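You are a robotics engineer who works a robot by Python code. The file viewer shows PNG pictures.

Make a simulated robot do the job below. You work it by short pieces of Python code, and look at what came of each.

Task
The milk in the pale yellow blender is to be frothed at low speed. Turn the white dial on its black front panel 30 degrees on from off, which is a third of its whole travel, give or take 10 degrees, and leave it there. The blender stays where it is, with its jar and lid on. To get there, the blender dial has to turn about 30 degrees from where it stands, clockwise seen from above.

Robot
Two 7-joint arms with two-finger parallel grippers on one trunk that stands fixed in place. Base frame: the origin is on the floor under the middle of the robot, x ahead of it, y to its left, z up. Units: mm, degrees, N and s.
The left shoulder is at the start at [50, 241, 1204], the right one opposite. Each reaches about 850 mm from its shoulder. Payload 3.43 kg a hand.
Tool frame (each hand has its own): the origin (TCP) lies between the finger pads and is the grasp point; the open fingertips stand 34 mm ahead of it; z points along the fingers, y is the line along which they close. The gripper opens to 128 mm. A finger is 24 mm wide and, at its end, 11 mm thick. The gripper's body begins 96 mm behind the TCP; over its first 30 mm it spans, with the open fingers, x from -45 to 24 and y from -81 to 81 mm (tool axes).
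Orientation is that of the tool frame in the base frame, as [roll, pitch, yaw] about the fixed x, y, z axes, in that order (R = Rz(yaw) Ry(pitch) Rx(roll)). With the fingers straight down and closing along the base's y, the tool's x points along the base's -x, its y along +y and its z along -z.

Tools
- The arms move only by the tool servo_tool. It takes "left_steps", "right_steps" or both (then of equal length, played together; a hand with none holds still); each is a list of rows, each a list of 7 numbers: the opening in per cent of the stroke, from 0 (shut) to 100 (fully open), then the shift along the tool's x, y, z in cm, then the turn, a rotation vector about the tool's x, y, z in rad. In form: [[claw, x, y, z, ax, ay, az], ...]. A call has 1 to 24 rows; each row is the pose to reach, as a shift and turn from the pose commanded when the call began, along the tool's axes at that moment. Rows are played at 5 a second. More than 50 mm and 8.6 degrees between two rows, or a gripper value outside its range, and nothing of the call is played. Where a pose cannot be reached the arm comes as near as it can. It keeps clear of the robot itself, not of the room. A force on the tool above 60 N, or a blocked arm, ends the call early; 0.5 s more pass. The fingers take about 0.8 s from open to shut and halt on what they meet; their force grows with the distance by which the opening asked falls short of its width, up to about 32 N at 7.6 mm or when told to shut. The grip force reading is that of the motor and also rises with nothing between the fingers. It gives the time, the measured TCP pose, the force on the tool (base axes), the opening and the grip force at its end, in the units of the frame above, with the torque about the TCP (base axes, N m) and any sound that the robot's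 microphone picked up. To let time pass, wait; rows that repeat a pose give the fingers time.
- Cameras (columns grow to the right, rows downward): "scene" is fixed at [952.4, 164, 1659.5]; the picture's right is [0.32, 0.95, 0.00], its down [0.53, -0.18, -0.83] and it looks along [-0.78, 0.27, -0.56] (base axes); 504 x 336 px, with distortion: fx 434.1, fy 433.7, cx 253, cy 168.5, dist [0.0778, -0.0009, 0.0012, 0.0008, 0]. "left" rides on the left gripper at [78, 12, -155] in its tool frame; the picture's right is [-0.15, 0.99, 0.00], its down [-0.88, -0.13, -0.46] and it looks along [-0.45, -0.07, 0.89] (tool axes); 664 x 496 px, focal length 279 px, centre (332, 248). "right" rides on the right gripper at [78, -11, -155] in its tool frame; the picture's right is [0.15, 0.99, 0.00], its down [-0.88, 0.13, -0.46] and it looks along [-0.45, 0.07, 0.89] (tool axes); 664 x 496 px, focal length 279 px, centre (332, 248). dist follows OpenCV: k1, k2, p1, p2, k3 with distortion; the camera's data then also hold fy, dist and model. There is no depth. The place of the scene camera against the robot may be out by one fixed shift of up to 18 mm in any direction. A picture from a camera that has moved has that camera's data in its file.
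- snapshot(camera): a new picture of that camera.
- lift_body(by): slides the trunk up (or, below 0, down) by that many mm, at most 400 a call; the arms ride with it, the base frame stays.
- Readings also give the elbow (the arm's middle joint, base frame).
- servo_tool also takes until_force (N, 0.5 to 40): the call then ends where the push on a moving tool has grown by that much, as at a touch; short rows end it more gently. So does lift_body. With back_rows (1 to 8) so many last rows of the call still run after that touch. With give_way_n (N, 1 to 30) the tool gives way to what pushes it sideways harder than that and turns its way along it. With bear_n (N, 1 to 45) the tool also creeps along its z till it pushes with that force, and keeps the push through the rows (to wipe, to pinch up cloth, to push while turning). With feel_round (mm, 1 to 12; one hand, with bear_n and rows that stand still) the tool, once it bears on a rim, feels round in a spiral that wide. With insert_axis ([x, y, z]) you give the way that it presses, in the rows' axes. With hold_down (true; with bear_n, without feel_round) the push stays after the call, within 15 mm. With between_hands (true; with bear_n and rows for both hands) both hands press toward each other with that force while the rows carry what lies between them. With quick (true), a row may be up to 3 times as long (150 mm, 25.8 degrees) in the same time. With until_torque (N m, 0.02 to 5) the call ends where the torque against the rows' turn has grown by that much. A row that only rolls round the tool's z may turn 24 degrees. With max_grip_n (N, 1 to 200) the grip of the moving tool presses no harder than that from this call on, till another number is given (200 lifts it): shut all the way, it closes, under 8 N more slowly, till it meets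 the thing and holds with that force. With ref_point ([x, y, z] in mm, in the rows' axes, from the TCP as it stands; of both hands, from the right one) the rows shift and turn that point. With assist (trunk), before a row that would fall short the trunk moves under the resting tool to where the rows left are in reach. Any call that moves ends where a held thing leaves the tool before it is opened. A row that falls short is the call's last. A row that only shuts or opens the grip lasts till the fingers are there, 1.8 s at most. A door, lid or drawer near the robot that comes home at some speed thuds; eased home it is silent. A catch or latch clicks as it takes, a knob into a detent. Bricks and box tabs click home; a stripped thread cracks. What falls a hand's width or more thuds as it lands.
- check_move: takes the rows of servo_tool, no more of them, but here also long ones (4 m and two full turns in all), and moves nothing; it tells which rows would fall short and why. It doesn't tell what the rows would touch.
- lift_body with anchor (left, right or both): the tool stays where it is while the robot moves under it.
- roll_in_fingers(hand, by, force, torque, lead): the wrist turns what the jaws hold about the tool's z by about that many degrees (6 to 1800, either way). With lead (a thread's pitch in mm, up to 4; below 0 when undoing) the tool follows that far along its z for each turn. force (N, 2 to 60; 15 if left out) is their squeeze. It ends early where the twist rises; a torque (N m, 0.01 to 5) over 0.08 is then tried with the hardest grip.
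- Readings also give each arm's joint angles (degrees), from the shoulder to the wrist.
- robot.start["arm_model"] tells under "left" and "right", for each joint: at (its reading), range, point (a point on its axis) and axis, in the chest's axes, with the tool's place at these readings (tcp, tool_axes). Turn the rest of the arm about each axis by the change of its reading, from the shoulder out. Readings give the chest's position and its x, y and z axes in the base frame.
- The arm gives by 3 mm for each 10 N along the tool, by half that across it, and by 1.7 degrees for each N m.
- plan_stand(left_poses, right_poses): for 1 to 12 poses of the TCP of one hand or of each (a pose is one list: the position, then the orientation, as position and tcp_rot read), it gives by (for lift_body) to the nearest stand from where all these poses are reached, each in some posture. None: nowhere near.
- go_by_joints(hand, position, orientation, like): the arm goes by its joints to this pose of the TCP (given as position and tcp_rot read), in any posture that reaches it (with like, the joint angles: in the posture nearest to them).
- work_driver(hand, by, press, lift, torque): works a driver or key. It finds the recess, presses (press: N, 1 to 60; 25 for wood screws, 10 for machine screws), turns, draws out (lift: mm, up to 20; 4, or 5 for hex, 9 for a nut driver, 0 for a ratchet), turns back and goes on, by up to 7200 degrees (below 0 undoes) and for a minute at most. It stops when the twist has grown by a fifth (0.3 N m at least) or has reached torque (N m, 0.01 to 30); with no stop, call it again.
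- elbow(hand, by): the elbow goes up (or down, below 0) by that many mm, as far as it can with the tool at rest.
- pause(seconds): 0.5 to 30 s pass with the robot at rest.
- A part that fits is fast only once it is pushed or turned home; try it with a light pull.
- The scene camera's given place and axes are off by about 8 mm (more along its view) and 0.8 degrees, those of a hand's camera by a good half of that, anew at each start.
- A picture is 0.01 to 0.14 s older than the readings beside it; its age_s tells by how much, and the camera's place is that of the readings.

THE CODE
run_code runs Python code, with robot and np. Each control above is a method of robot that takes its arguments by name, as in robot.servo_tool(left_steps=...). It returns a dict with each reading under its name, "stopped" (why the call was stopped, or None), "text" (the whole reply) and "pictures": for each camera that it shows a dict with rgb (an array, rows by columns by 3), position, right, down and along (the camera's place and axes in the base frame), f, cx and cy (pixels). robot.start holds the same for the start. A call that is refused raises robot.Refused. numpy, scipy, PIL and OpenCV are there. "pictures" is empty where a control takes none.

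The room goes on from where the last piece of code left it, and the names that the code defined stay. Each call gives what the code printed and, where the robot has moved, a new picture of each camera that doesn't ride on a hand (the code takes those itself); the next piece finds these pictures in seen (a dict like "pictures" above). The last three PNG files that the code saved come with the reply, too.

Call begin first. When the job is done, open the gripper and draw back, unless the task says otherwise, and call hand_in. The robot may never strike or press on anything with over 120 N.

Request:
begin()

```text
The code runs in /workdir/runs/start0.
time: 0.0
left_position: [170.3, 602.5, 1233.3]
left_tcp_rot: [180.0, 0.0, -180.0]
left_ft_force: [0.3, -0.2, -0.8]
left_torque: [0.0, -0.01, -0.02]
left_grip_width: 128.2
left_finger_force: 0.1
left_joint angles: [121.6, 17.0, 59.5, 88.8, 58.6, 108.1, 60.8]
left_elbow: [291.3, 344.2, 1365.6]
right_position: [372.4, 25.0, 1194.8]
right_tcp_rot: [179.8, 0.0, -180.0]
right_ft_force: [0.4, 0.2, -0.5]
right_torque: [0.01, 0.01, 0.0]
right_grip_width: 127.8
right_finger_force: 0.1
right_joint angles: [115.0, 6.8, -77.1, 85.5, -65.5, 106.4, -94.9]
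right_elbow: [329.9, -260.0, 1340.1]
trunk travel left (down, up): [-375.0, 26.0]
chest position: [0.5, 0.1, 1203.6]
chest axes: [[1.0, 0.0004, 0.0], [-0.0004, 1.0, 0.0], [0.0, 0.0, 1.0]]
at 0 s; pictures: scene
```

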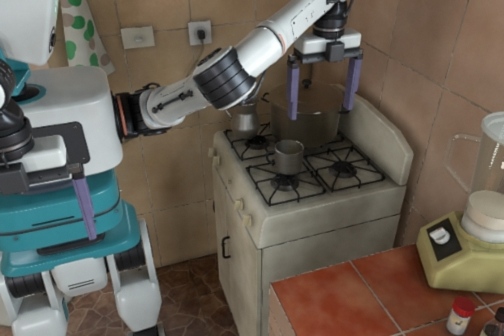

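```python
from PIL import Image
import cv2
print(robot.start.keys())
print(robot.start['arm_model'])
def save(rgb,name,scale=1,crop=None):
    im=Image.fromarray(np.asarray(rgb).astype(np.uint8))
    if crop: im=im.crop(crop)
    if scale!=1: im=im.resize((int(im.width*scale),int(im.height*scale)),Image.BICUBIC)
    im.save(name)
S0=robot.start['pictures']['scene']
print({k:v for k,v in S0.items() if k!='rgb'})
save(S0['rgb'],'scene.png',3)
L=robot.snapshot(camera='left');R=robot.snapshot(camera='right')
print(L['text'])
save(L['pictures']['left']['rgb'],'l.png',1.5);save(R['pictures']['right']['rgb'],'r.png',1.5)
print({k:v for k,v in L['pictures']['left'].items() if k!='rgb'})
```

```text
dict_keys(['stopped', 'text', 'time', 'left_position', 'left_tcp_rot', 'left_ft_force', 'left_torque', 'left_grip_width', 'left_finger_force', 'left_joint angles', 'left_elbow', 'right_position', 'right_tcp_rot', 'right_ft_force', 'right_torque', 'right_grip_width', 'right_finger_force', 'right_joint angles', 'right_elbow', 'trunk travel left (down, up)', 'chest position', 'chest axes', 'pictures', 'arm_model'])
{'left': {'at': [121.62, 17.0, 59.5, 88.81, 58.63, 108.11, 60.79], 'range': [[-66.0, 170.0], [-23.0, 147.0], [-147.0, 147.0], [2.0, 144.0], [-164.0, 164.0], [-115.0, 115.0], [-172.0, 172.0]], 'point': [[50.0, 176.7, 0.0], [50.0, 241.1, 0.0], [125.7, 268.3, 46.6], [292.8, 348.3, 161.4], [264.8, 433.5, 201.1], [170.2, 602.7, 264.5], [170.2, 602.7, 209.5]], 'axis': [[0.0, -1.0, 0.0], [-0.5243, 0.0, 0.8515], [-0.8143, -0.2924, -0.5014], [-0.3254, -0.4853, 0.8115], [0.4636, -0.8299, -0.3104], [-0.8731, -0.4876, -0.0003], [-0.0005, 0.0002, 1.0]], 'slides': [False, False, False, False, False, False, False], 'tcp': [170.3, 602.7, 28.5], 'tool_axes': [[-1.0, 0.0004, -0.0005], [0.0004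, 1.0, -0.0002], [0.0005, -0.0002, -1.0]]}, 'right': {'at': [114.98, 6.77, -77.13, 85.49, -65.46, 106.36, -94.87], 'range': [[-66.0, 170.0], [-23.0, 147.0], [-147.0, 147.0], [2.0, 144.0], [-164.0, 164.0], [-115.0, 115.0], [-172.0, 172.0]], 'point': [[50.0, -176.8, 0.0], [50.0, -241.2, 0.0], [133.7, -252.1, 39.0], [329.2, -258.3, 135.0], [354.9, -170.5, 170.1], [371.4, 24.5, 227.8], [371.4, 24.6, 172.8]], 'axis': [[0.0, -1.0, 0.0], [0.4223, 0.0, -0.9064], [0.9001, -0.1179, 0.4194], [-0.4355, -0.2211, 0.8726], [0.0809, 0.9558, 0.2826], [-0.9964, 0.0843, 0.0], [0.0001, 0.001, -1.0]], 'slides': [False, False, False, False, False, False, False], 'tcp': [371.5, 24.8, -8.2], 'tool_axes': [[-1.0, -0.0007, -0.0001], [-0.0007, 1.0, 0.001], [0.0001, 0.001, -1.0]]}}
{'position': array([ 952.4,  164. , 1659.5]), 'right': array([0.3231, 0.9464, 0.    ]), 'down': array([ 0.5315, -0.1815, -0.8274]), 'along': array([-0.783 ,  0.2673, -0.5616]), 'f': 434.1, 'cx': 253.0, 'cy': 168.5, 'fy': 433.7, 'dist': array([ 0.0778, -0.0009,  0.0012,  0.0008,  0.    ]), 'model': 'radial', 'age_s': 0.044}
taken
{'position': array([  93.8,  614.8, 1387.7]), 'right': array([ 1.456e-01,  9.893e-01, -1.000e-04]), 'down': array([ 0.8804, -0.1295,  0.4561]), 'along': array([ 0.4513, -0.0665, -0.8899]), 'f': 278.9, 'cx': 332.0, 'cy': 248.0, 'age_s': 0.03}
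at 0 s; pictures: scene.png, l.png, r.png
```

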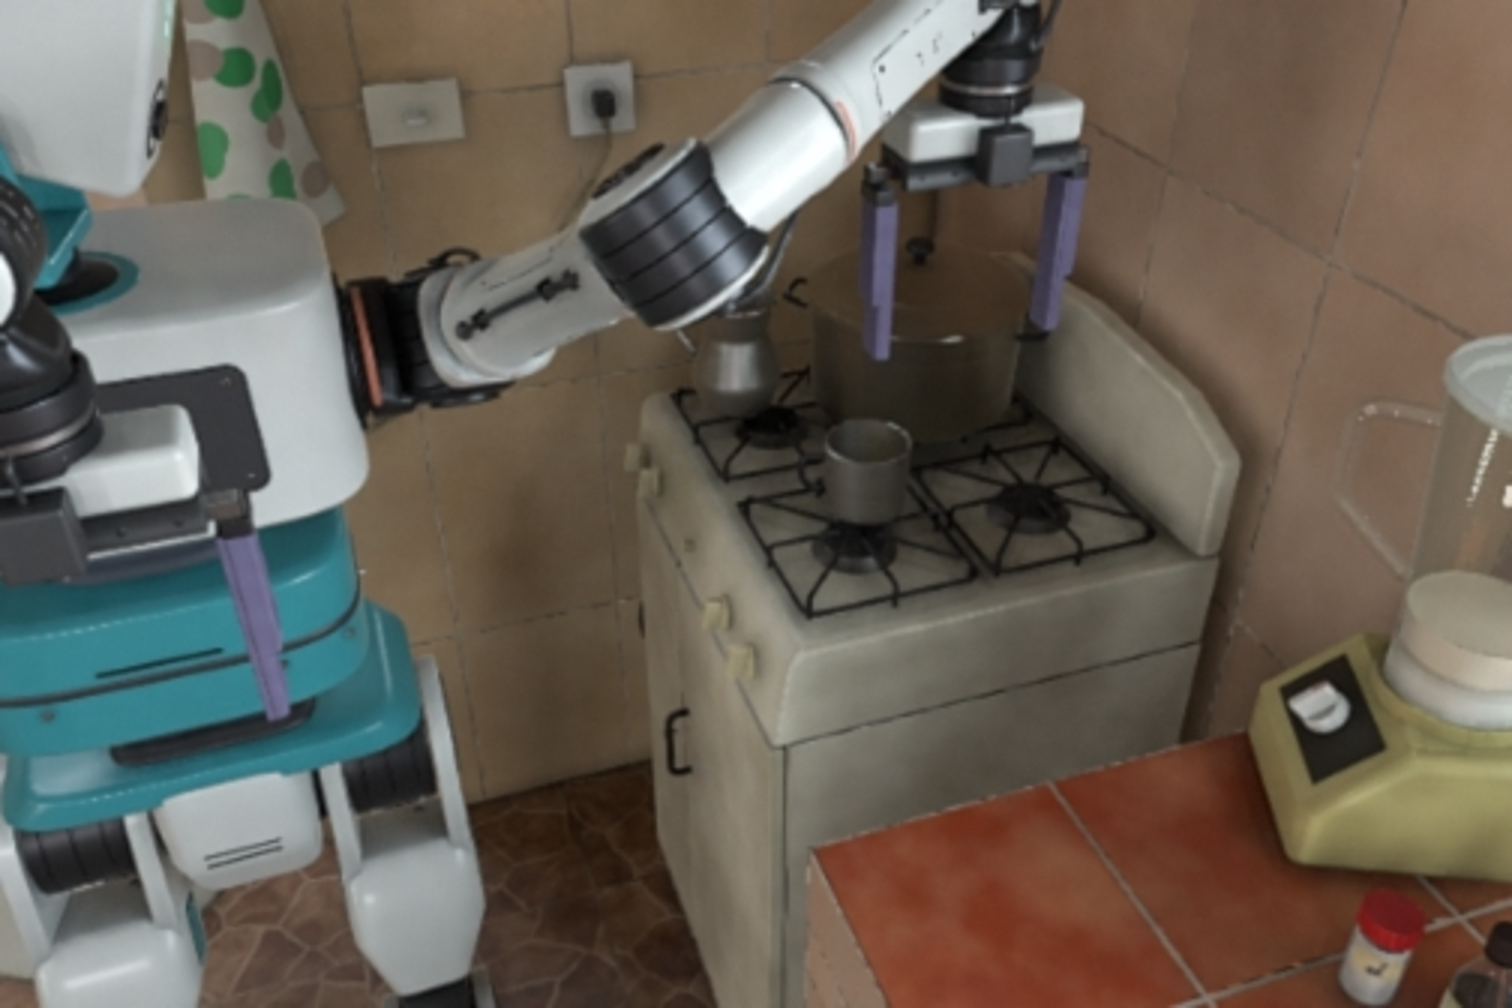

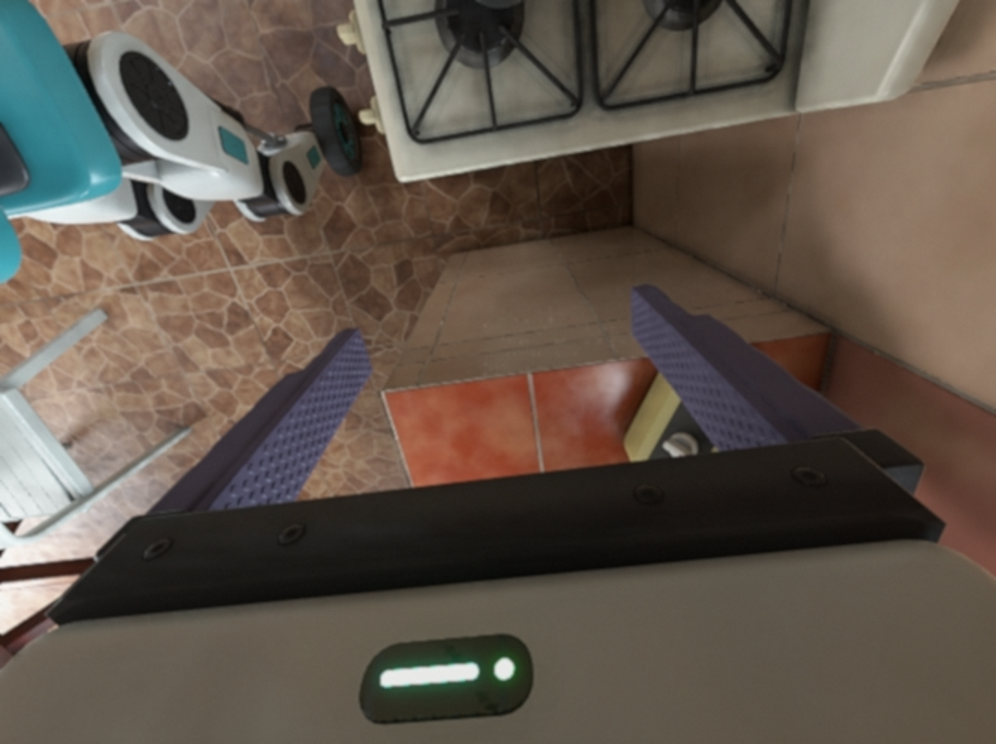

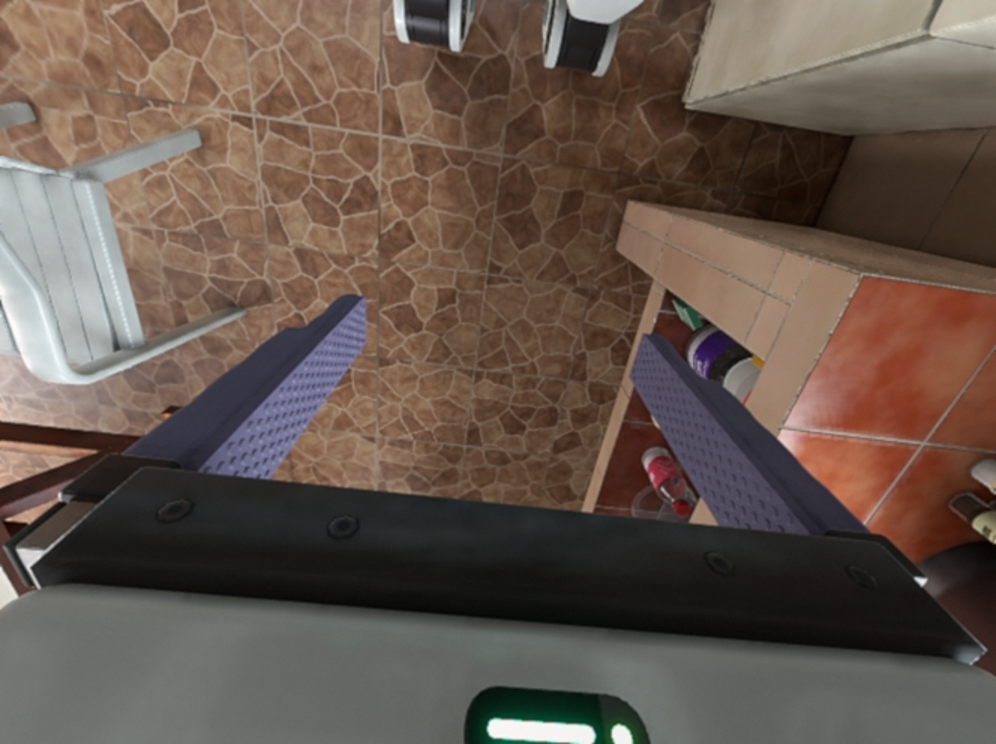

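```python
from scipy.spatial.transform import Rotation as Rot
def ray(P,u,v):
    if 'dist' in P:
        K=np.array([[P['f'],0,P['cx']],[0,P.get('fy',P['f']),P['cy']],[0,0,1]])
        x,y=cv2.undistortPoints(np.array([[[u,v]]],float),K,np.array(P['dist'],float))[0,0]
    else:
        x,y=(u-P['cx'])/P['f'],(v-P['cy'])/P['f']
    d=x*np.array(P['right'])+y*np.array(P['down'])+np.array(P['along'])
    return np.array(P['position'],float),d/np.linalg.norm(d)
def tri(obs):
    A=np.zeros((3,3));b=np.zeros(3);rs=[]
    for P,u,v in obs:
        o,d=ray(P,u,v);M=np.eye(3)-np.outer(d,d);A+=M;b+=M@o;rs.append((o,M))
    X=np.linalg.solve(A,b)
    return X,[float(np.linalg.norm(M@(X-o)).round(1)) for o,M in rs]
def proj(P,X):
    d=np.array(X,float)-P['position']
    c=np.array([d@P['right'],d@P['down'],d@P['along']])
    if 'dist' in P:
        K=np.array([[P['f'],0,P['cx']],[0,P.get('fy',P['f']),P['cy']],[0,0,1]])
        return cv2.projectPoints(c[None],np.zeros(3),np.zeros(3),K,np.array(P['dist'],float))[0][0,0]
    return np.array([P['cx']+P['f']*c[0]/c[2],P['cy']+P['f']*c[1]/c[2]])
def onplane(P,u,v,p0,n=(0,0,1)):
    o,d=ray(P,u,v);n=np.array(n,float)
    if np.isscalar(p0): p0=np.array([0,0,p0])
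    return o+d*((p0-o)@n)/(d@n)
np.set_printoptions(precision=2,suppress=True)
L0=L['pictures']['left'];R0=R['pictures']['right']
print('dial',tri([(S0,440,235.3),(L0,453.3,296.7)]))
print('corner',tri([(S0,813/3,850/3),(L0,384/1.5,392/1.5),(R0,862/1.5,276/1.5)]))
save(S0['rgb'],'scene.png',7,(390,90,504,336))
save(L0['rgb'],'l.png',6,(390,220,560,330))
```

```text
dial (array([ 411.3 ,  776.82, 1002.71]), [0.1, 0.1])
corner (array([346.17, 418.92, 904.37]), [5.9, 5.0, 2.3])
at 0 s; pictures: scene.png, l.png
```

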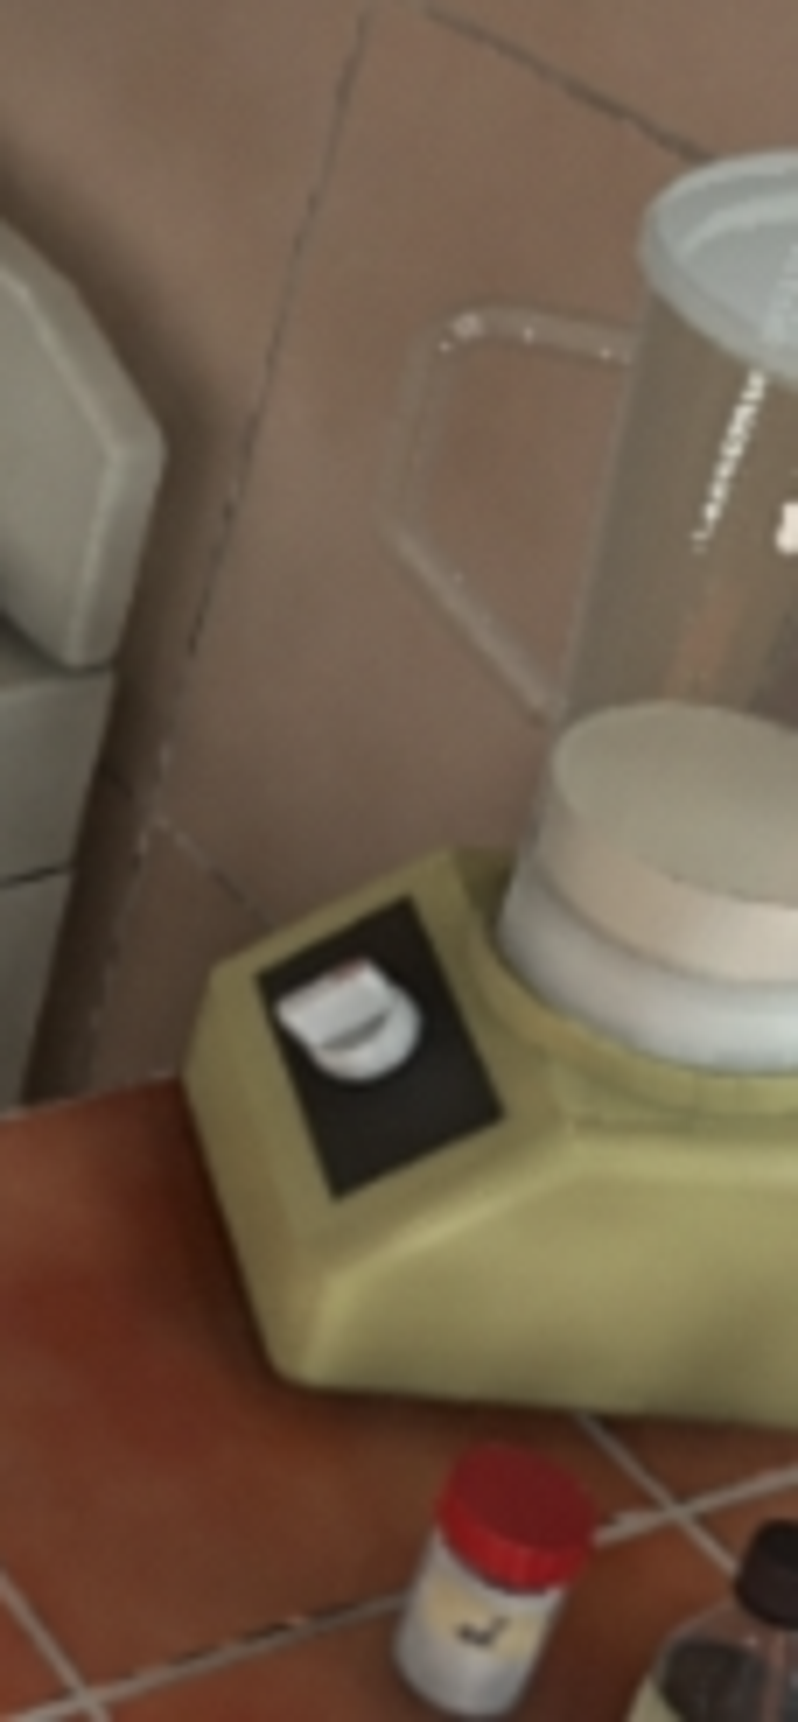

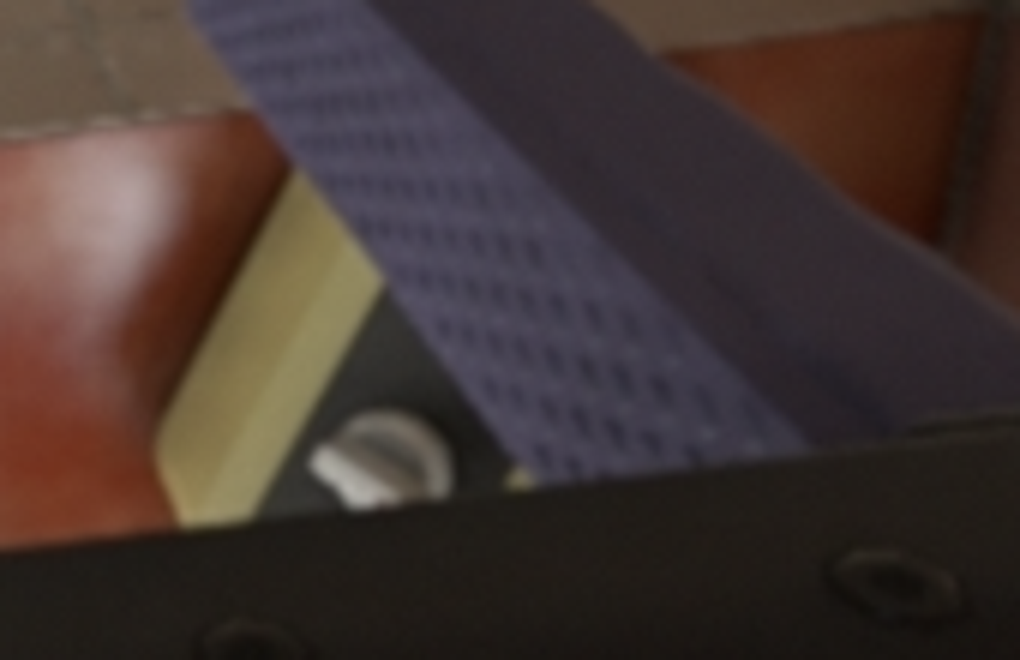

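```python
for uv in [(440,248.3),(416.3,295)]:
    print(onplane(L0,*uv,905))
def sc(u,v): return (390+u/7,90+v/7)
for uv in [(185,1075),(283,1380),(798,1425)]:
    print('base',onplane(S0,*sc(*uv),905))
print('bottle',onplane(S0,*sc(460,1680),905))
# panel rectangle from the scene alone
from scipy.optimize import least_squares
cs=[sc(257,975),sc(410,897),sc(503,1115),sc(336,1198)] # far-low, far-high, near-high, near-low
def frame(yaw,tilt):
    f=np.array([np.cos(yaw),np.sin(yaw),0]) # front direction
    n=f*np.sin(tilt)+np.array([0,0,1])*np.cos(tilt)
    up=-f*np.cos(tilt)+np.array([0,0,1])*np.sin(tilt)
    r=np.cross(up,n)
    return r,up,n
def res(p):
    c=p[:3];r,up,n=frame(p[3],p[4]);w,h=p[5:7]
    pts=[c-r*w-up*h,c-r*w+up*h,c+r*w+up*h,c+r*w-up*h]
    e=np.concatenate([proj(S0,X)-np.array(uv) for X,uv in zip(pts,cs)])
    return np.r_[e,(c[2]-995)*0.2]
s=least_squares(res,[411,780,995,-2,0.7,50,25]);print(s.x[:3],np.degrees(s.x[3:5]),s.x[5:],s.fun)
print(frame(*s.x[3:5]))
```

```text
[369.83 786.54 905.  ]
[475.93 739.89 905.  ]
base [337.74 794.95 905.  ]
base [460.26 739.88 905.  ]
base [520.38 874.91 905.  ]
bottle [563.43 717.24 905.  ]
[416.39 783.2  995.  ] [-114.57   45.09] [49.04 26.86] [ 0.09  0.15 -0.09 -0.14  0.08  0.14 -0.08 -0.15 -0.  ]
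(array([ 0.91, -0.42,  0.  ]), array([0.29, 0.64, 0.71]), array([-0.29, -0.64,  0.71]))
at 0 s; pictures: none, as the robot has not moved
```

```python
state={'last':robot.start}
def Rof(rpy): return Rot.from_euler('xyz',rpy,degrees=True).as_matrix()
def rpy(Rm): return Rot.from_matrix(Rm).as_euler('xyz',degrees=True)
cmd={'p':np.array(robot.start['left_position'],float),'R':Rof(robot.start['left_tcp_rot'])}
def rows_to(p,Rm,claw,step=25,astep=5,hold=1,p0=None,R0_=None):
    p0=cmd['p'] if p0 is None else p0; Ra=cmd['R'] if R0_ is None else R0_
    d=Ra.T@(np.array(p)-p0); rv=Rot.from_matrix(Ra.T@Rm).as_rotvec()
    n=int(max(1,np.ceil(np.linalg.norm(d)/step),np.ceil(np.degrees(np.linalg.norm(rv))/astep)))
    rows=[[claw,*(d*k/n/10),*(rv*k/n)] for k in range(1,n+1)]
    rows+= [rows[-1]]*hold
    return [[float(x) for x in r] for r in rows]
def show(r):
    for k in ['time','stopped','left_position','left_tcp_rot','left_ft_force','left_torque','left_grip_width','left_finger_force','left_joint angles','left_elbow']:
        print(k,r.get(k))
def go(p,Rm,claw,step=25,astep=5,hold=1,verbose=True,**kw):
    rows=rows_to(p,Rm,claw,step,astep,hold)
    r=robot.servo_tool(left_steps=rows,**kw)
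    state['last']=r
    if r['stopped']:
        cmd['p']=np.array(r['left_position'],float);cmd['R']=Rof(r['left_tcp_rot'])
    else:
        cmd['p']=np.array(p,float);cmd['R']=Rm.copy()
    if verbose: print(r['text'])
    return r
r_,up_,n_=frame(*s.x[3:5])
RA=np.column_stack([-up_,-r_,-n_])
D=np.array([411.3,776.8,1002.7])
print(np.linalg.det(RA),rpy(RA))
for off in (150,20):
    rows=rows_to(D+off*n_,RA,100)
    print(len(rows),robot.check_move(left_steps=rows)['text'])
```

```text
0.9999999999999996 [ 180.     45.09 -114.57]
17 every row is in reach
17 every row is in reach
at 0 s; pictures: scene
```

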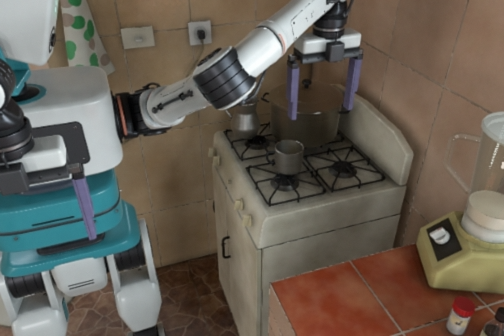

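```python
r=go(D+150*n_,RA,100,step=20,astep=4,hold=2)
def snap(name=None,scale=1.5):
    P=robot.snapshot(camera='left')['pictures']['left']
    if name: save(P['rgb'],name,scale)
    return P
L1=snap('l.png',2)
print(proj(L1,D))
```

```text
time: 4.8
left_position: [366.2, 681.4, 1107.5]
left_tcp_rot: [-179.8, 44.9, -114.4]
left_ft_force: [0.2, -0.2, 0.0]
left_mean force: [-0.08, 0.05, -0.32]
left_torque: [0.0, 0.0, -0.03]
left_grip_width: 128.2
left_finger_force: 0.1
left_joint angles: [99.1, -4.8, 84.2, 109.3, 110.9, 59.7, 132.3]
left_elbow: [354.1, 235.3, 1253.4]
right_position: [372.5, 25.1, 1194.8]
right_tcp_rot: [179.8, 0.0, -180.0]
right_ft_force: [0.5, 0.1, -0.4]
right_mean force: [-0.09, -0.08, 0.28]
right_torque: [0.01, 0.01, -0.02]
right_grip_width: 127.8
right_finger_force: 0.2
right_joint angles: [115.0, 6.7, -77.1, 85.4, -65.4, 106.4, -94.9]
right_elbow: [329.4, -256.3, 1337.7]
left joints allow a turn about the tool's z of: [350.0, -50.0]
trunk travel left (down, up): [-375.0, 26.0]
chest position: [0.2, 1.7, 1203.8]
chest axes: [[1.0, 0.0, 0.0], [0.0, 1.0, 0.0], [0.0, 0.0, 1.0]]
[330.7  185.27]
at 5 s; pictures: scene, l.png
```

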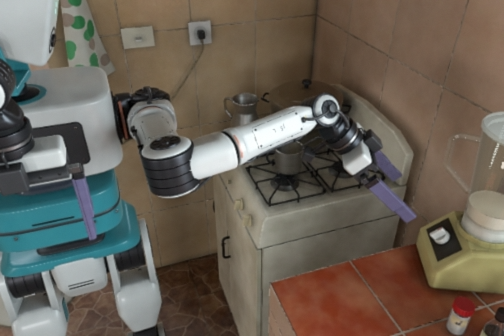

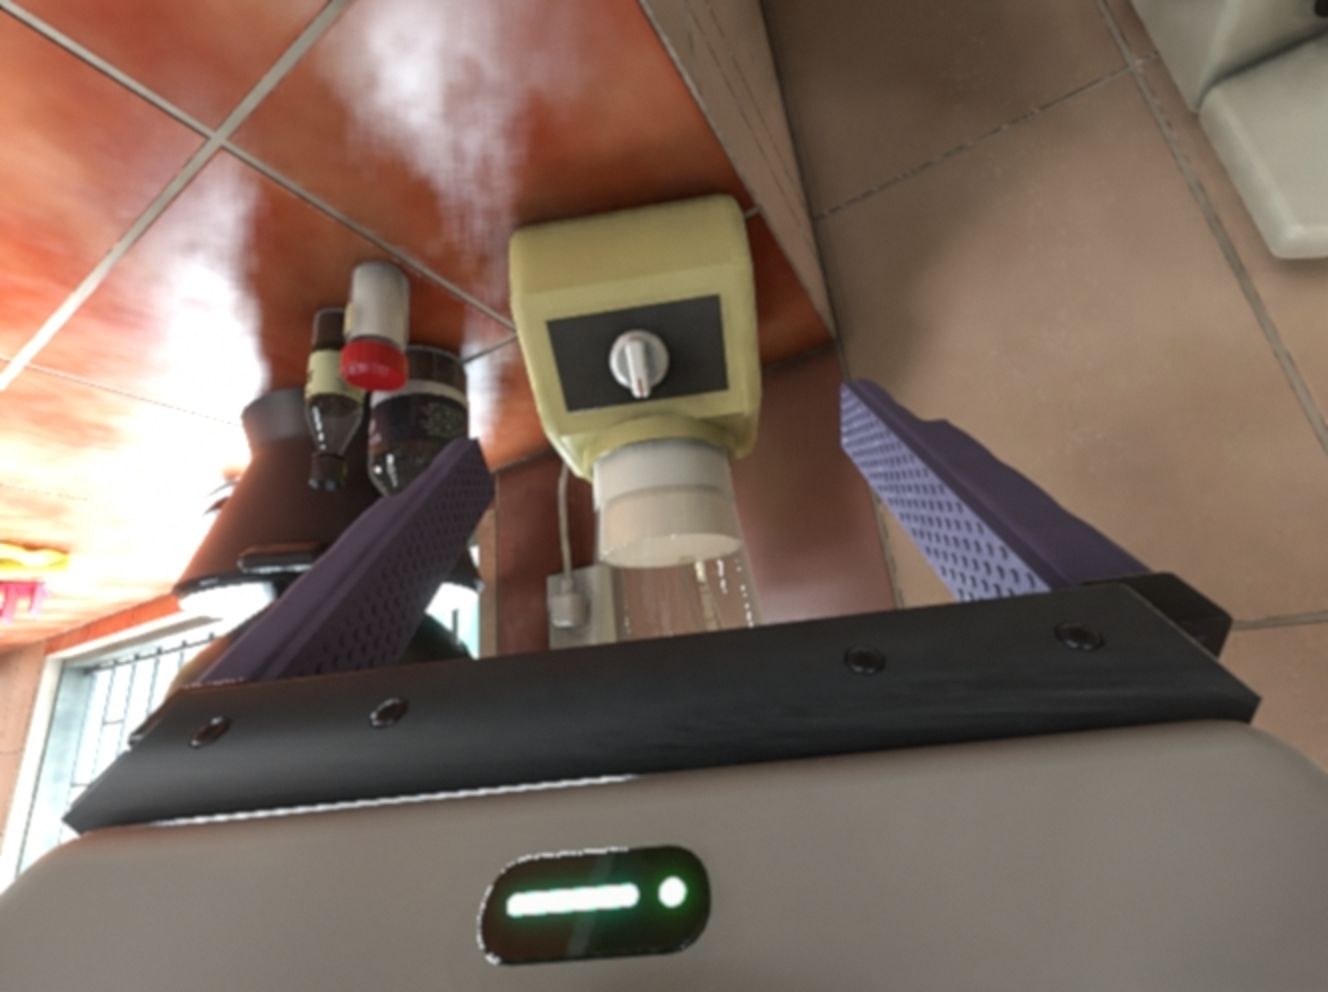

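```python
views=[L1]
poses=[D+100*n_+60*r_, D+100*n_-50*r_, D+90*n_+45*up_+20*n_, D+75*n_+8*r_]
for p in poses:
    r=go(p,RA,100,step=20,hold=2,verbose=False);print(r['stopped'],r['left_position'],r['left_tcp_rot'],r['left_ft_force'])
    views.append(snap())
tiles=[];origins=[]
for P in views:
    u,v=proj(P,D+8*r_);x0,y0=int(u)-80,int(v)-60;origins.append((x0,y0))
    tiles.append(Image.fromarray(P['rgb']).crop((x0,y0,x0+160,y0+120)).resize((800,600),Image.BICUBIC))
print(origins)
im=Image.new('RGB',(1600,1200))
for i,t in enumerate(tiles[:4]): im.paste(t,((i%2)*800,(i//2)*600))
im.save('m.png');save(views[4]['rgb'],'l.png',9,(origins[4][0],origins[4][1],origins[4][0]+160,origins[4][1]+120))
```

```text
None [436.8, 687.7, 1072.1] [-179.9, 44.9, -114.4] [0.5, 0.1, 0.7]
None [334.7, 733.5, 1071.7] [-179.9, 44.9, -114.5] [0.1, -0.6, 0.7]
None [391.4, 735.5, 1112.1] [-179.9, 44.9, -114.4] [0.6, -0.1, -0.2]
None [397.2, 727.1, 1054.2] [-179.9, 44.9, -114.5] [0.6, -0.1, 0.2]
[(243, 126), (306, 131), (192, 147), (235, 88), (252, 147)]
at 11 s; pictures: scene, m.png, l.png
```

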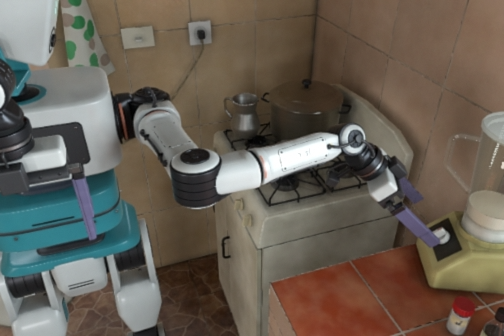

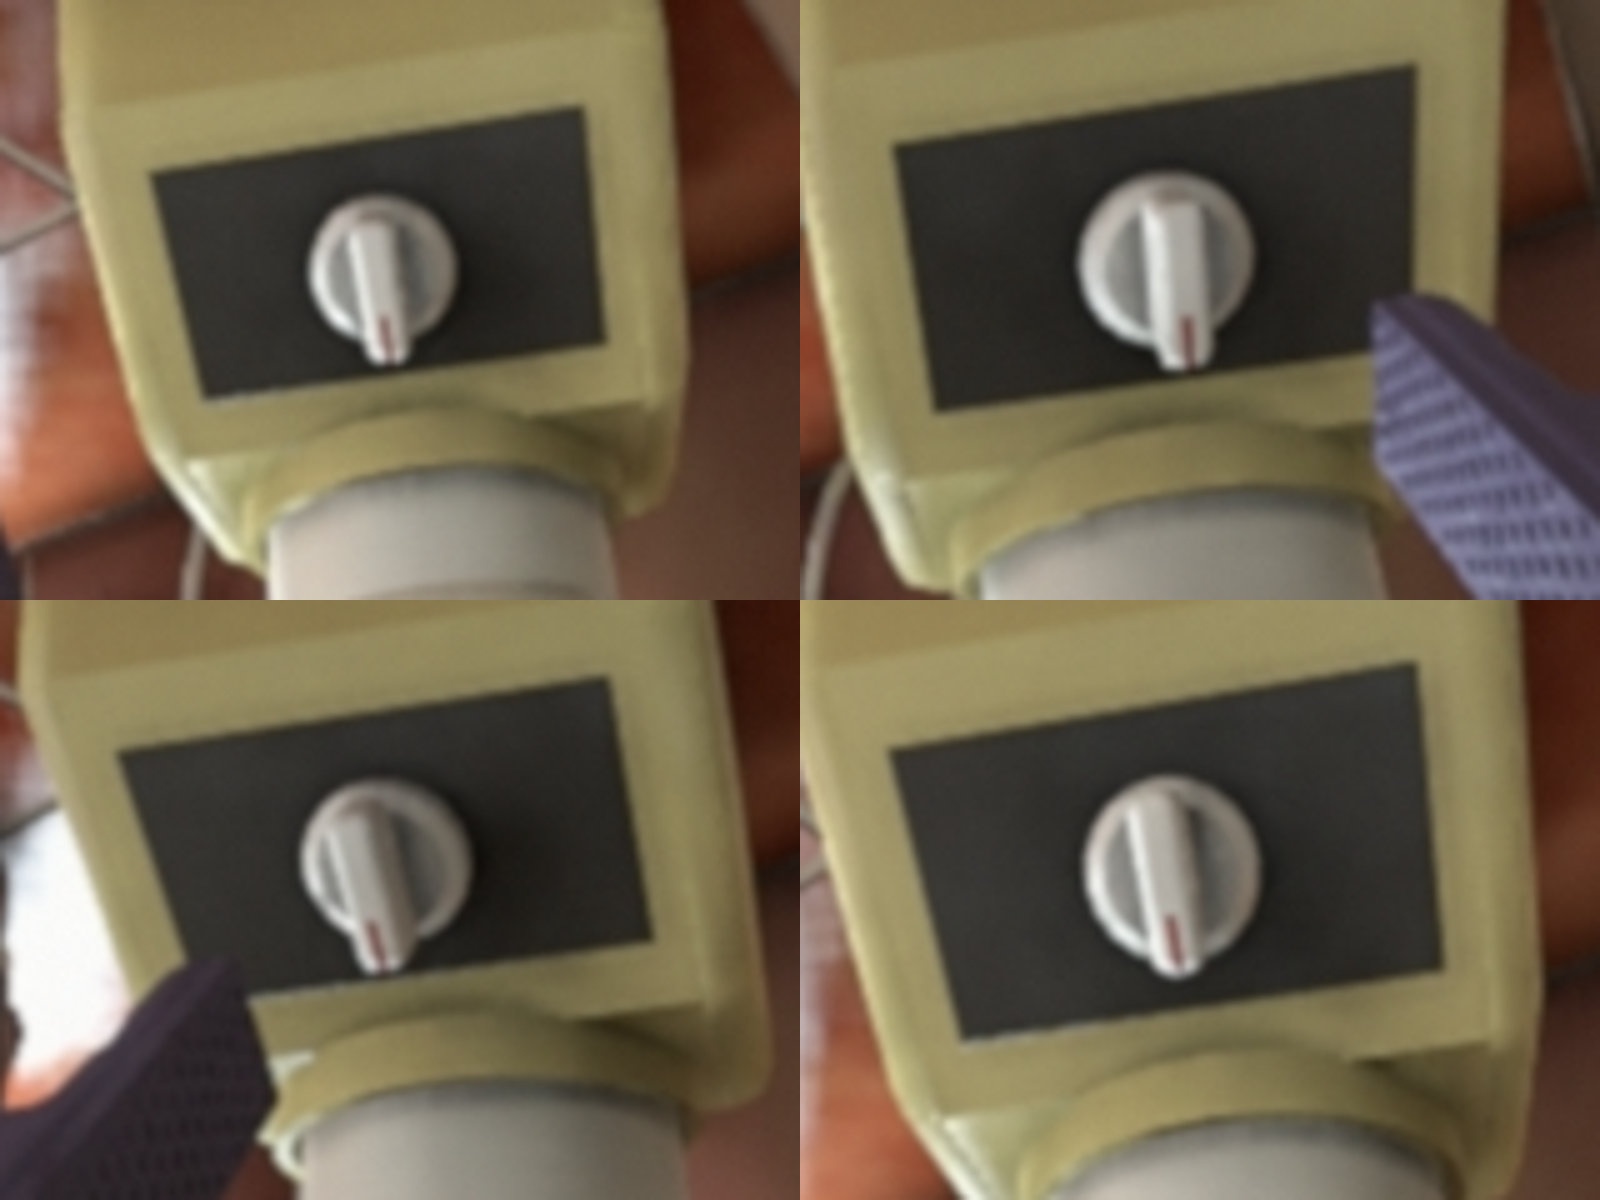

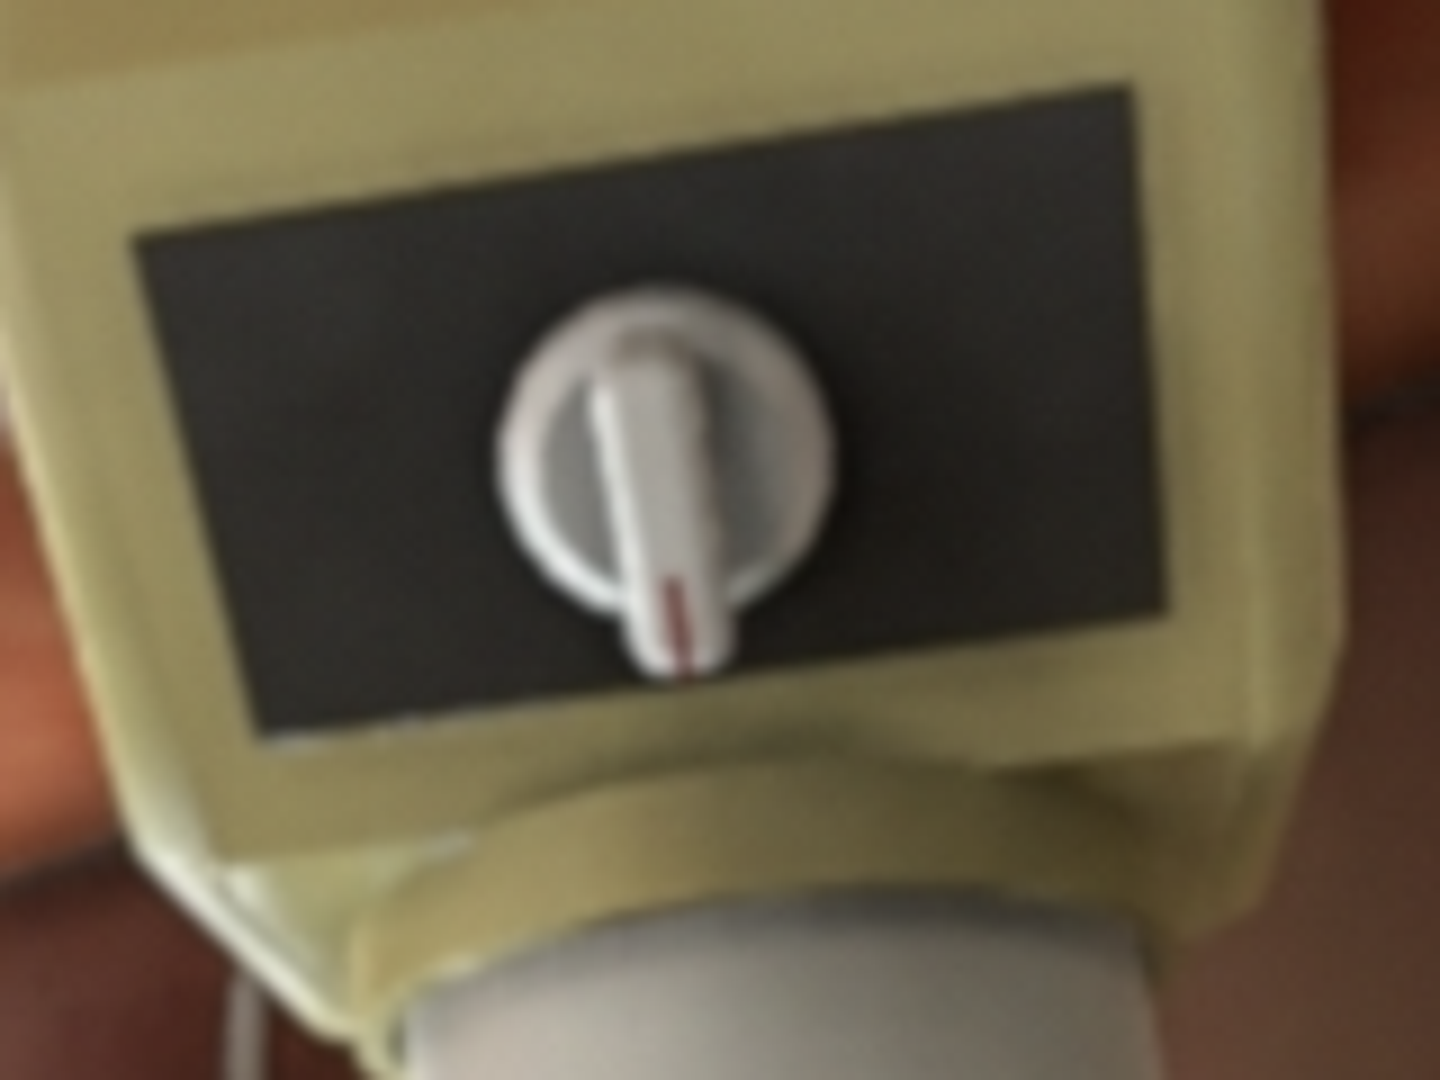

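```python
def px(i,X,Y):
    if i==4: return (origins[4][0]+X/9,origins[4][1]+Y/9)
    return (origins[i][0]+(X-(i%2)*800)/5,origins[i][1]+(Y-(i//2)*600)/5)
corn={0:[(585,105),(607,343),(204,402),(150,174)],
1:[(1417,64),None,(935,413),(892,146)],
2:[(609,677),(653,939),None,(117,752)],
3:[(1418,661),(1444,968),(961,1042),(888,749)],
4:[(1135,84),(1169,613),(256,745),(129,237)]}
corn={i:[None if c is None else px(i,*c) for c in v] for i,v in corn.items()}
red_in={i:px(i,*c) for i,c in enumerate([(385,318),(1187,318),(372,918),(1171,915),(673,577)])}
red_out={i:px(i,*c) for i,c in enumerate([(391,364),(1191,367),(383,968),(1181,972),(686,675)])}
def rect(p):
    c=p[:3];r,up,n=frame(p[3],p[4]);w,h=p[5:7]
    return [c-r*w-up*h,c-r*w+up*h,c+r*w+up*h,c+r*w-up*h]
def res2(p):
    pts=rect(p)
    return np.concatenate([proj(views[i],X)-np.array(uv) for i in corn for X,uv in zip(pts,corn[i]) if uv is not None])
s2=least_squares(res2,s.x);print(s2.x[:3],np.degrees(s2.x[3:5]),s2.x[5:],np.abs(s2.fun).max())
C=s2.x[:3];F=np.array(frame(*s2.x[3:5]))
for d in (red_in,red_out):
    X,e=tri([(views[i],*d[i]) for i in d]);print(X,e,F@(X-C))
Rz=lambda a:Rot.from_euler('z',a,degrees=True).as_matrix()
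r_,up_,n_=F;RA=np.column_stack([-up_,-r_,-n_])
for a in (-30,30,75):
    print(a,robot.check_move(left_steps=rows_to(C+100*n_,RA@Rz(a),100))['text'])
```

```text
[427.4  781.34 984.45] [-114.35   44.56] [49.23 27.24] 0.9473664499835195
[ 420.87  767.43 1007.89] [1.1, 0.3, 0.8, 0.4, 0.5] [-0.21  5.5  27.49]
[ 423.55  773.02 1015.3 ] [1.3, 0.5, 0.7, 0.3, 0.7] [-0.08 15.11 28.42]
-30 every row is in reach
30 every row is in reach
75 every row is in reach
at 11 s; pictures: scene
```

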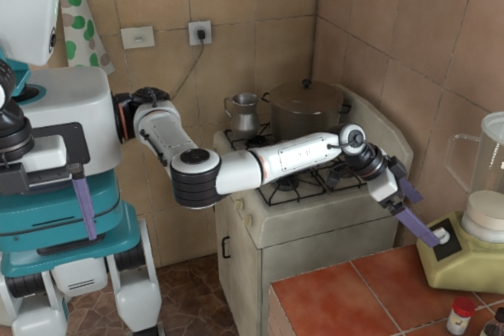

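```python
tcp_views={}
r=go(C+120*n_,RA,80,step=20,hold=2,verbose=False)
for a in (-30,40,85):
    r=go(C+120*n_,RA@Rz(a),80,step=20,astep=6,hold=2,verbose=False);print(r['stopped'],r['left_position'],r['left_tcp_rot'],r['left_ft_force'],r['left_joint angles'])
    views.append(snap())
r=go(C+120*n_,RA,80,step=20,astep=6,hold=2,verbose=False)
views.append(snap())
im=Image.new('RGB',(1400,1400))
for i,P in enumerate(views[5:]):
    u,v=proj(P,C);x0,y0=int(u)-70,int(v)-70;origins.append((x0,y0))
    im.paste(Image.fromarray(P['rgb']).crop((x0,y0,x0+140,y0+140)).resize((700,700),Image.BICUBIC),((i%2)*700,(i//2)*700))
im.save('m.png')
```

```text
None [393.1, 705.1, 1068.2] [-153.5, 37.5, -75.1] [-0.2, 0.0, -0.1] [99.9, -1.1, 92.6, 101.6, 111.6, 50.7, 163.6]
None [393.0, 705.4, 1068.4] [147.8, 32.4, -164.1] [-0.6, 0.5, 0.4] [89.1, -0.5, 83.0, 101.3, 117.1, 61.4, 99.2]
None [392.9, 705.0, 1068.5] [135.4, 3.5, 159.3] [-0.5, -1.3, -0.2] [81.4, 0.7, 76.4, 101.5, 121.5, 68.0, 58.7]
at 22 s; pictures: scene, m.png
```

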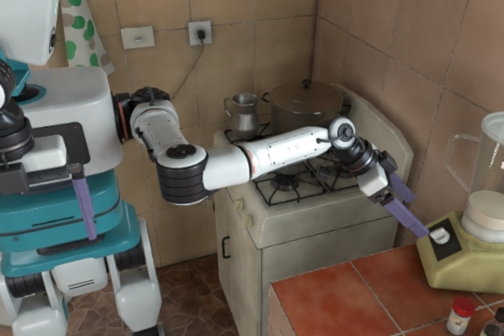

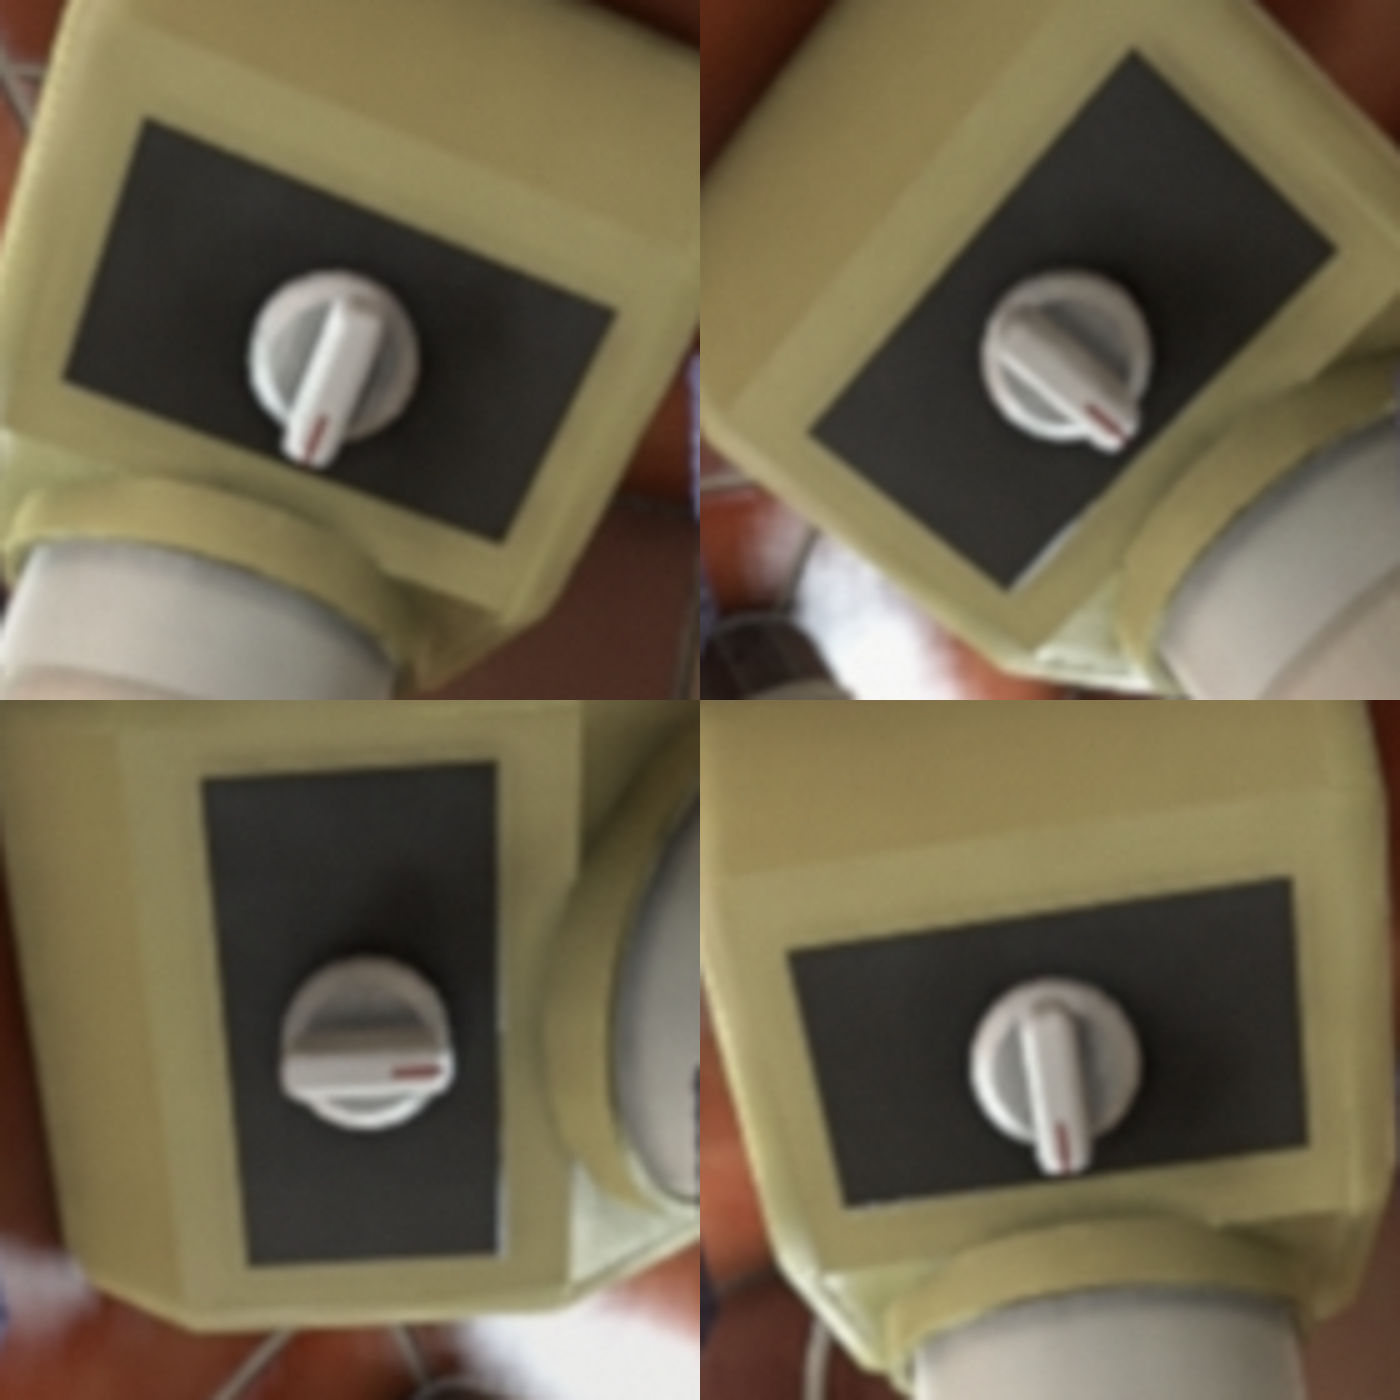

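```python
def px2(i,X,Y):
    j=i-5
    return (origins[i][0]+(X-(j%2)*700)/5,origins[i][1]+(Y-(j//2)*700)/5)
c2={5:[(617,312),(501,546),(62,379),(145,116)],
6:[(1133,46),(1339,251),(1008,593),(807,432)],
7:[(498,761),(499,1254),(248,1267),(199,777)],
8:[(1293,876),(1309,1146),(844,1210),(787,952)]}
for i,v in c2.items(): corn[i]=[px2(i,*c) for c in v]
for i,c in zip(range(5,9),[(326,417),(1088,405),(392,1073),(1061,1122)]): red_in[i]=px2(i,*c)
for i,c in zip(range(5,9),[(308,461),(1127,441),(442,1071),(1067,1170)]): red_out[i]=px2(i,*c)
def corr(P,q):
    A=np.column_stack([P['right'],P['down'],P['along']])
    B=A@Rot.from_rotvec(np.radians(q[3:6])).as_matrix()
    Q=dict(P);Q['position']=np.array(P['position'])+A@q[:3];Q['right'],Q['down'],Q['along']=B.T
    return Q
def res3(p):
    pts=rect(p);q=p[7:13]
    e=np.concatenate([proj(corr(views[i],q),X)-np.array(uv) for i in corn for X,uv in zip(pts,corn[i]) if uv is not None])
    return np.r_[e/0.5,q[:3]/3,q[3:]/0.4]
s3=least_squares(res3,np.r_[s2.x,np.zeros(6)]);print(s3.x[:3],np.degrees(s3.x[3:5]),s3.x[5:],np.abs(s3.fun).max()*.5,s3.fun.std()*.5)
q=s3.x[7:13]
print('shift of centre (r,up,n)',F@(s3.x[:3]-C))
cov=np.linalg.inv(s3.jac.T@s3.jac);print('sd',np.sqrt(np.diag(F@cov[:3,:3]@F.T)))
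C=s3.x[:3];F=np.array(frame(*s3.x[3:5]));r_,up_,n_=F;RA=np.column_stack([-up_,-r_,-n_])
for d in (red_in,red_out):
    X,e=tri([(corr(views[i],q),*d[i]) for i in d]);print(X,e,F@(X-C))
def rectify(P,h,half=30,k=12,Cc=None):
    Q=corr(P,q);Cc=C if Cc is None else Cc
    g=(np.arange(2*half*k)+.5)/k-half
    a,b=np.meshgrid(g,-g)
    X=Cc+a[...,None]*r_+b[...,None]*up_+h*n_-Q['position']
    z=X@Q['along'];u=Q['cx']+Q['f']*(X@Q['right'])/z-.5;v=Q['cy']+Q['f']*(X@Q['down'])/z-.5
    return cv2.remap(np.asarray(P['rgb']),u.astype(np.float32),v.astype(np.float32),cv2.INTER_CUBIC)
def cross(im):
    im=im.copy();m=im.shape[0]//2
    for t in range(0,im.shape[0],60):
        cv2.line(im,(t,m-4),(t,m+4),(0,255,0),1);cv2.line(im,(m-4,t),(m+4,t),(0,255,0),1)
    return im
save(np.vstack([np.hstack([cross(rectify(views[i],h)) for i in (8,7)]) for h in (6,27.5)]),'m.png')
```

```text
[ 421.56  755.69 1012.31] [-101.32  126.71] [ 48.49  40.53 -79.24 -76.24 -40.36 -19.89  14.76  -0.96] 59.26738551106993 14.961033956734985
shift of centre (r,up,n) [ 5.25  1.18 37.94]
sd [0.21 0.18 3.12]
[ 418.81  747.92 1030.23] [18.7, 6.7, 5.2, 8.6, 10.0, 4.1, 3.1, 8.7, 1.6] [-1.17 19.24 -4.16]
[ 420.    753.09 1039.72] [18.9, 7.2, 5.8, 8.9, 9.5, 3.5, 2.5, 10.0, 1.7] [ -1.02  23.68 -14.09]
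at 22 s; pictures: m.png
```

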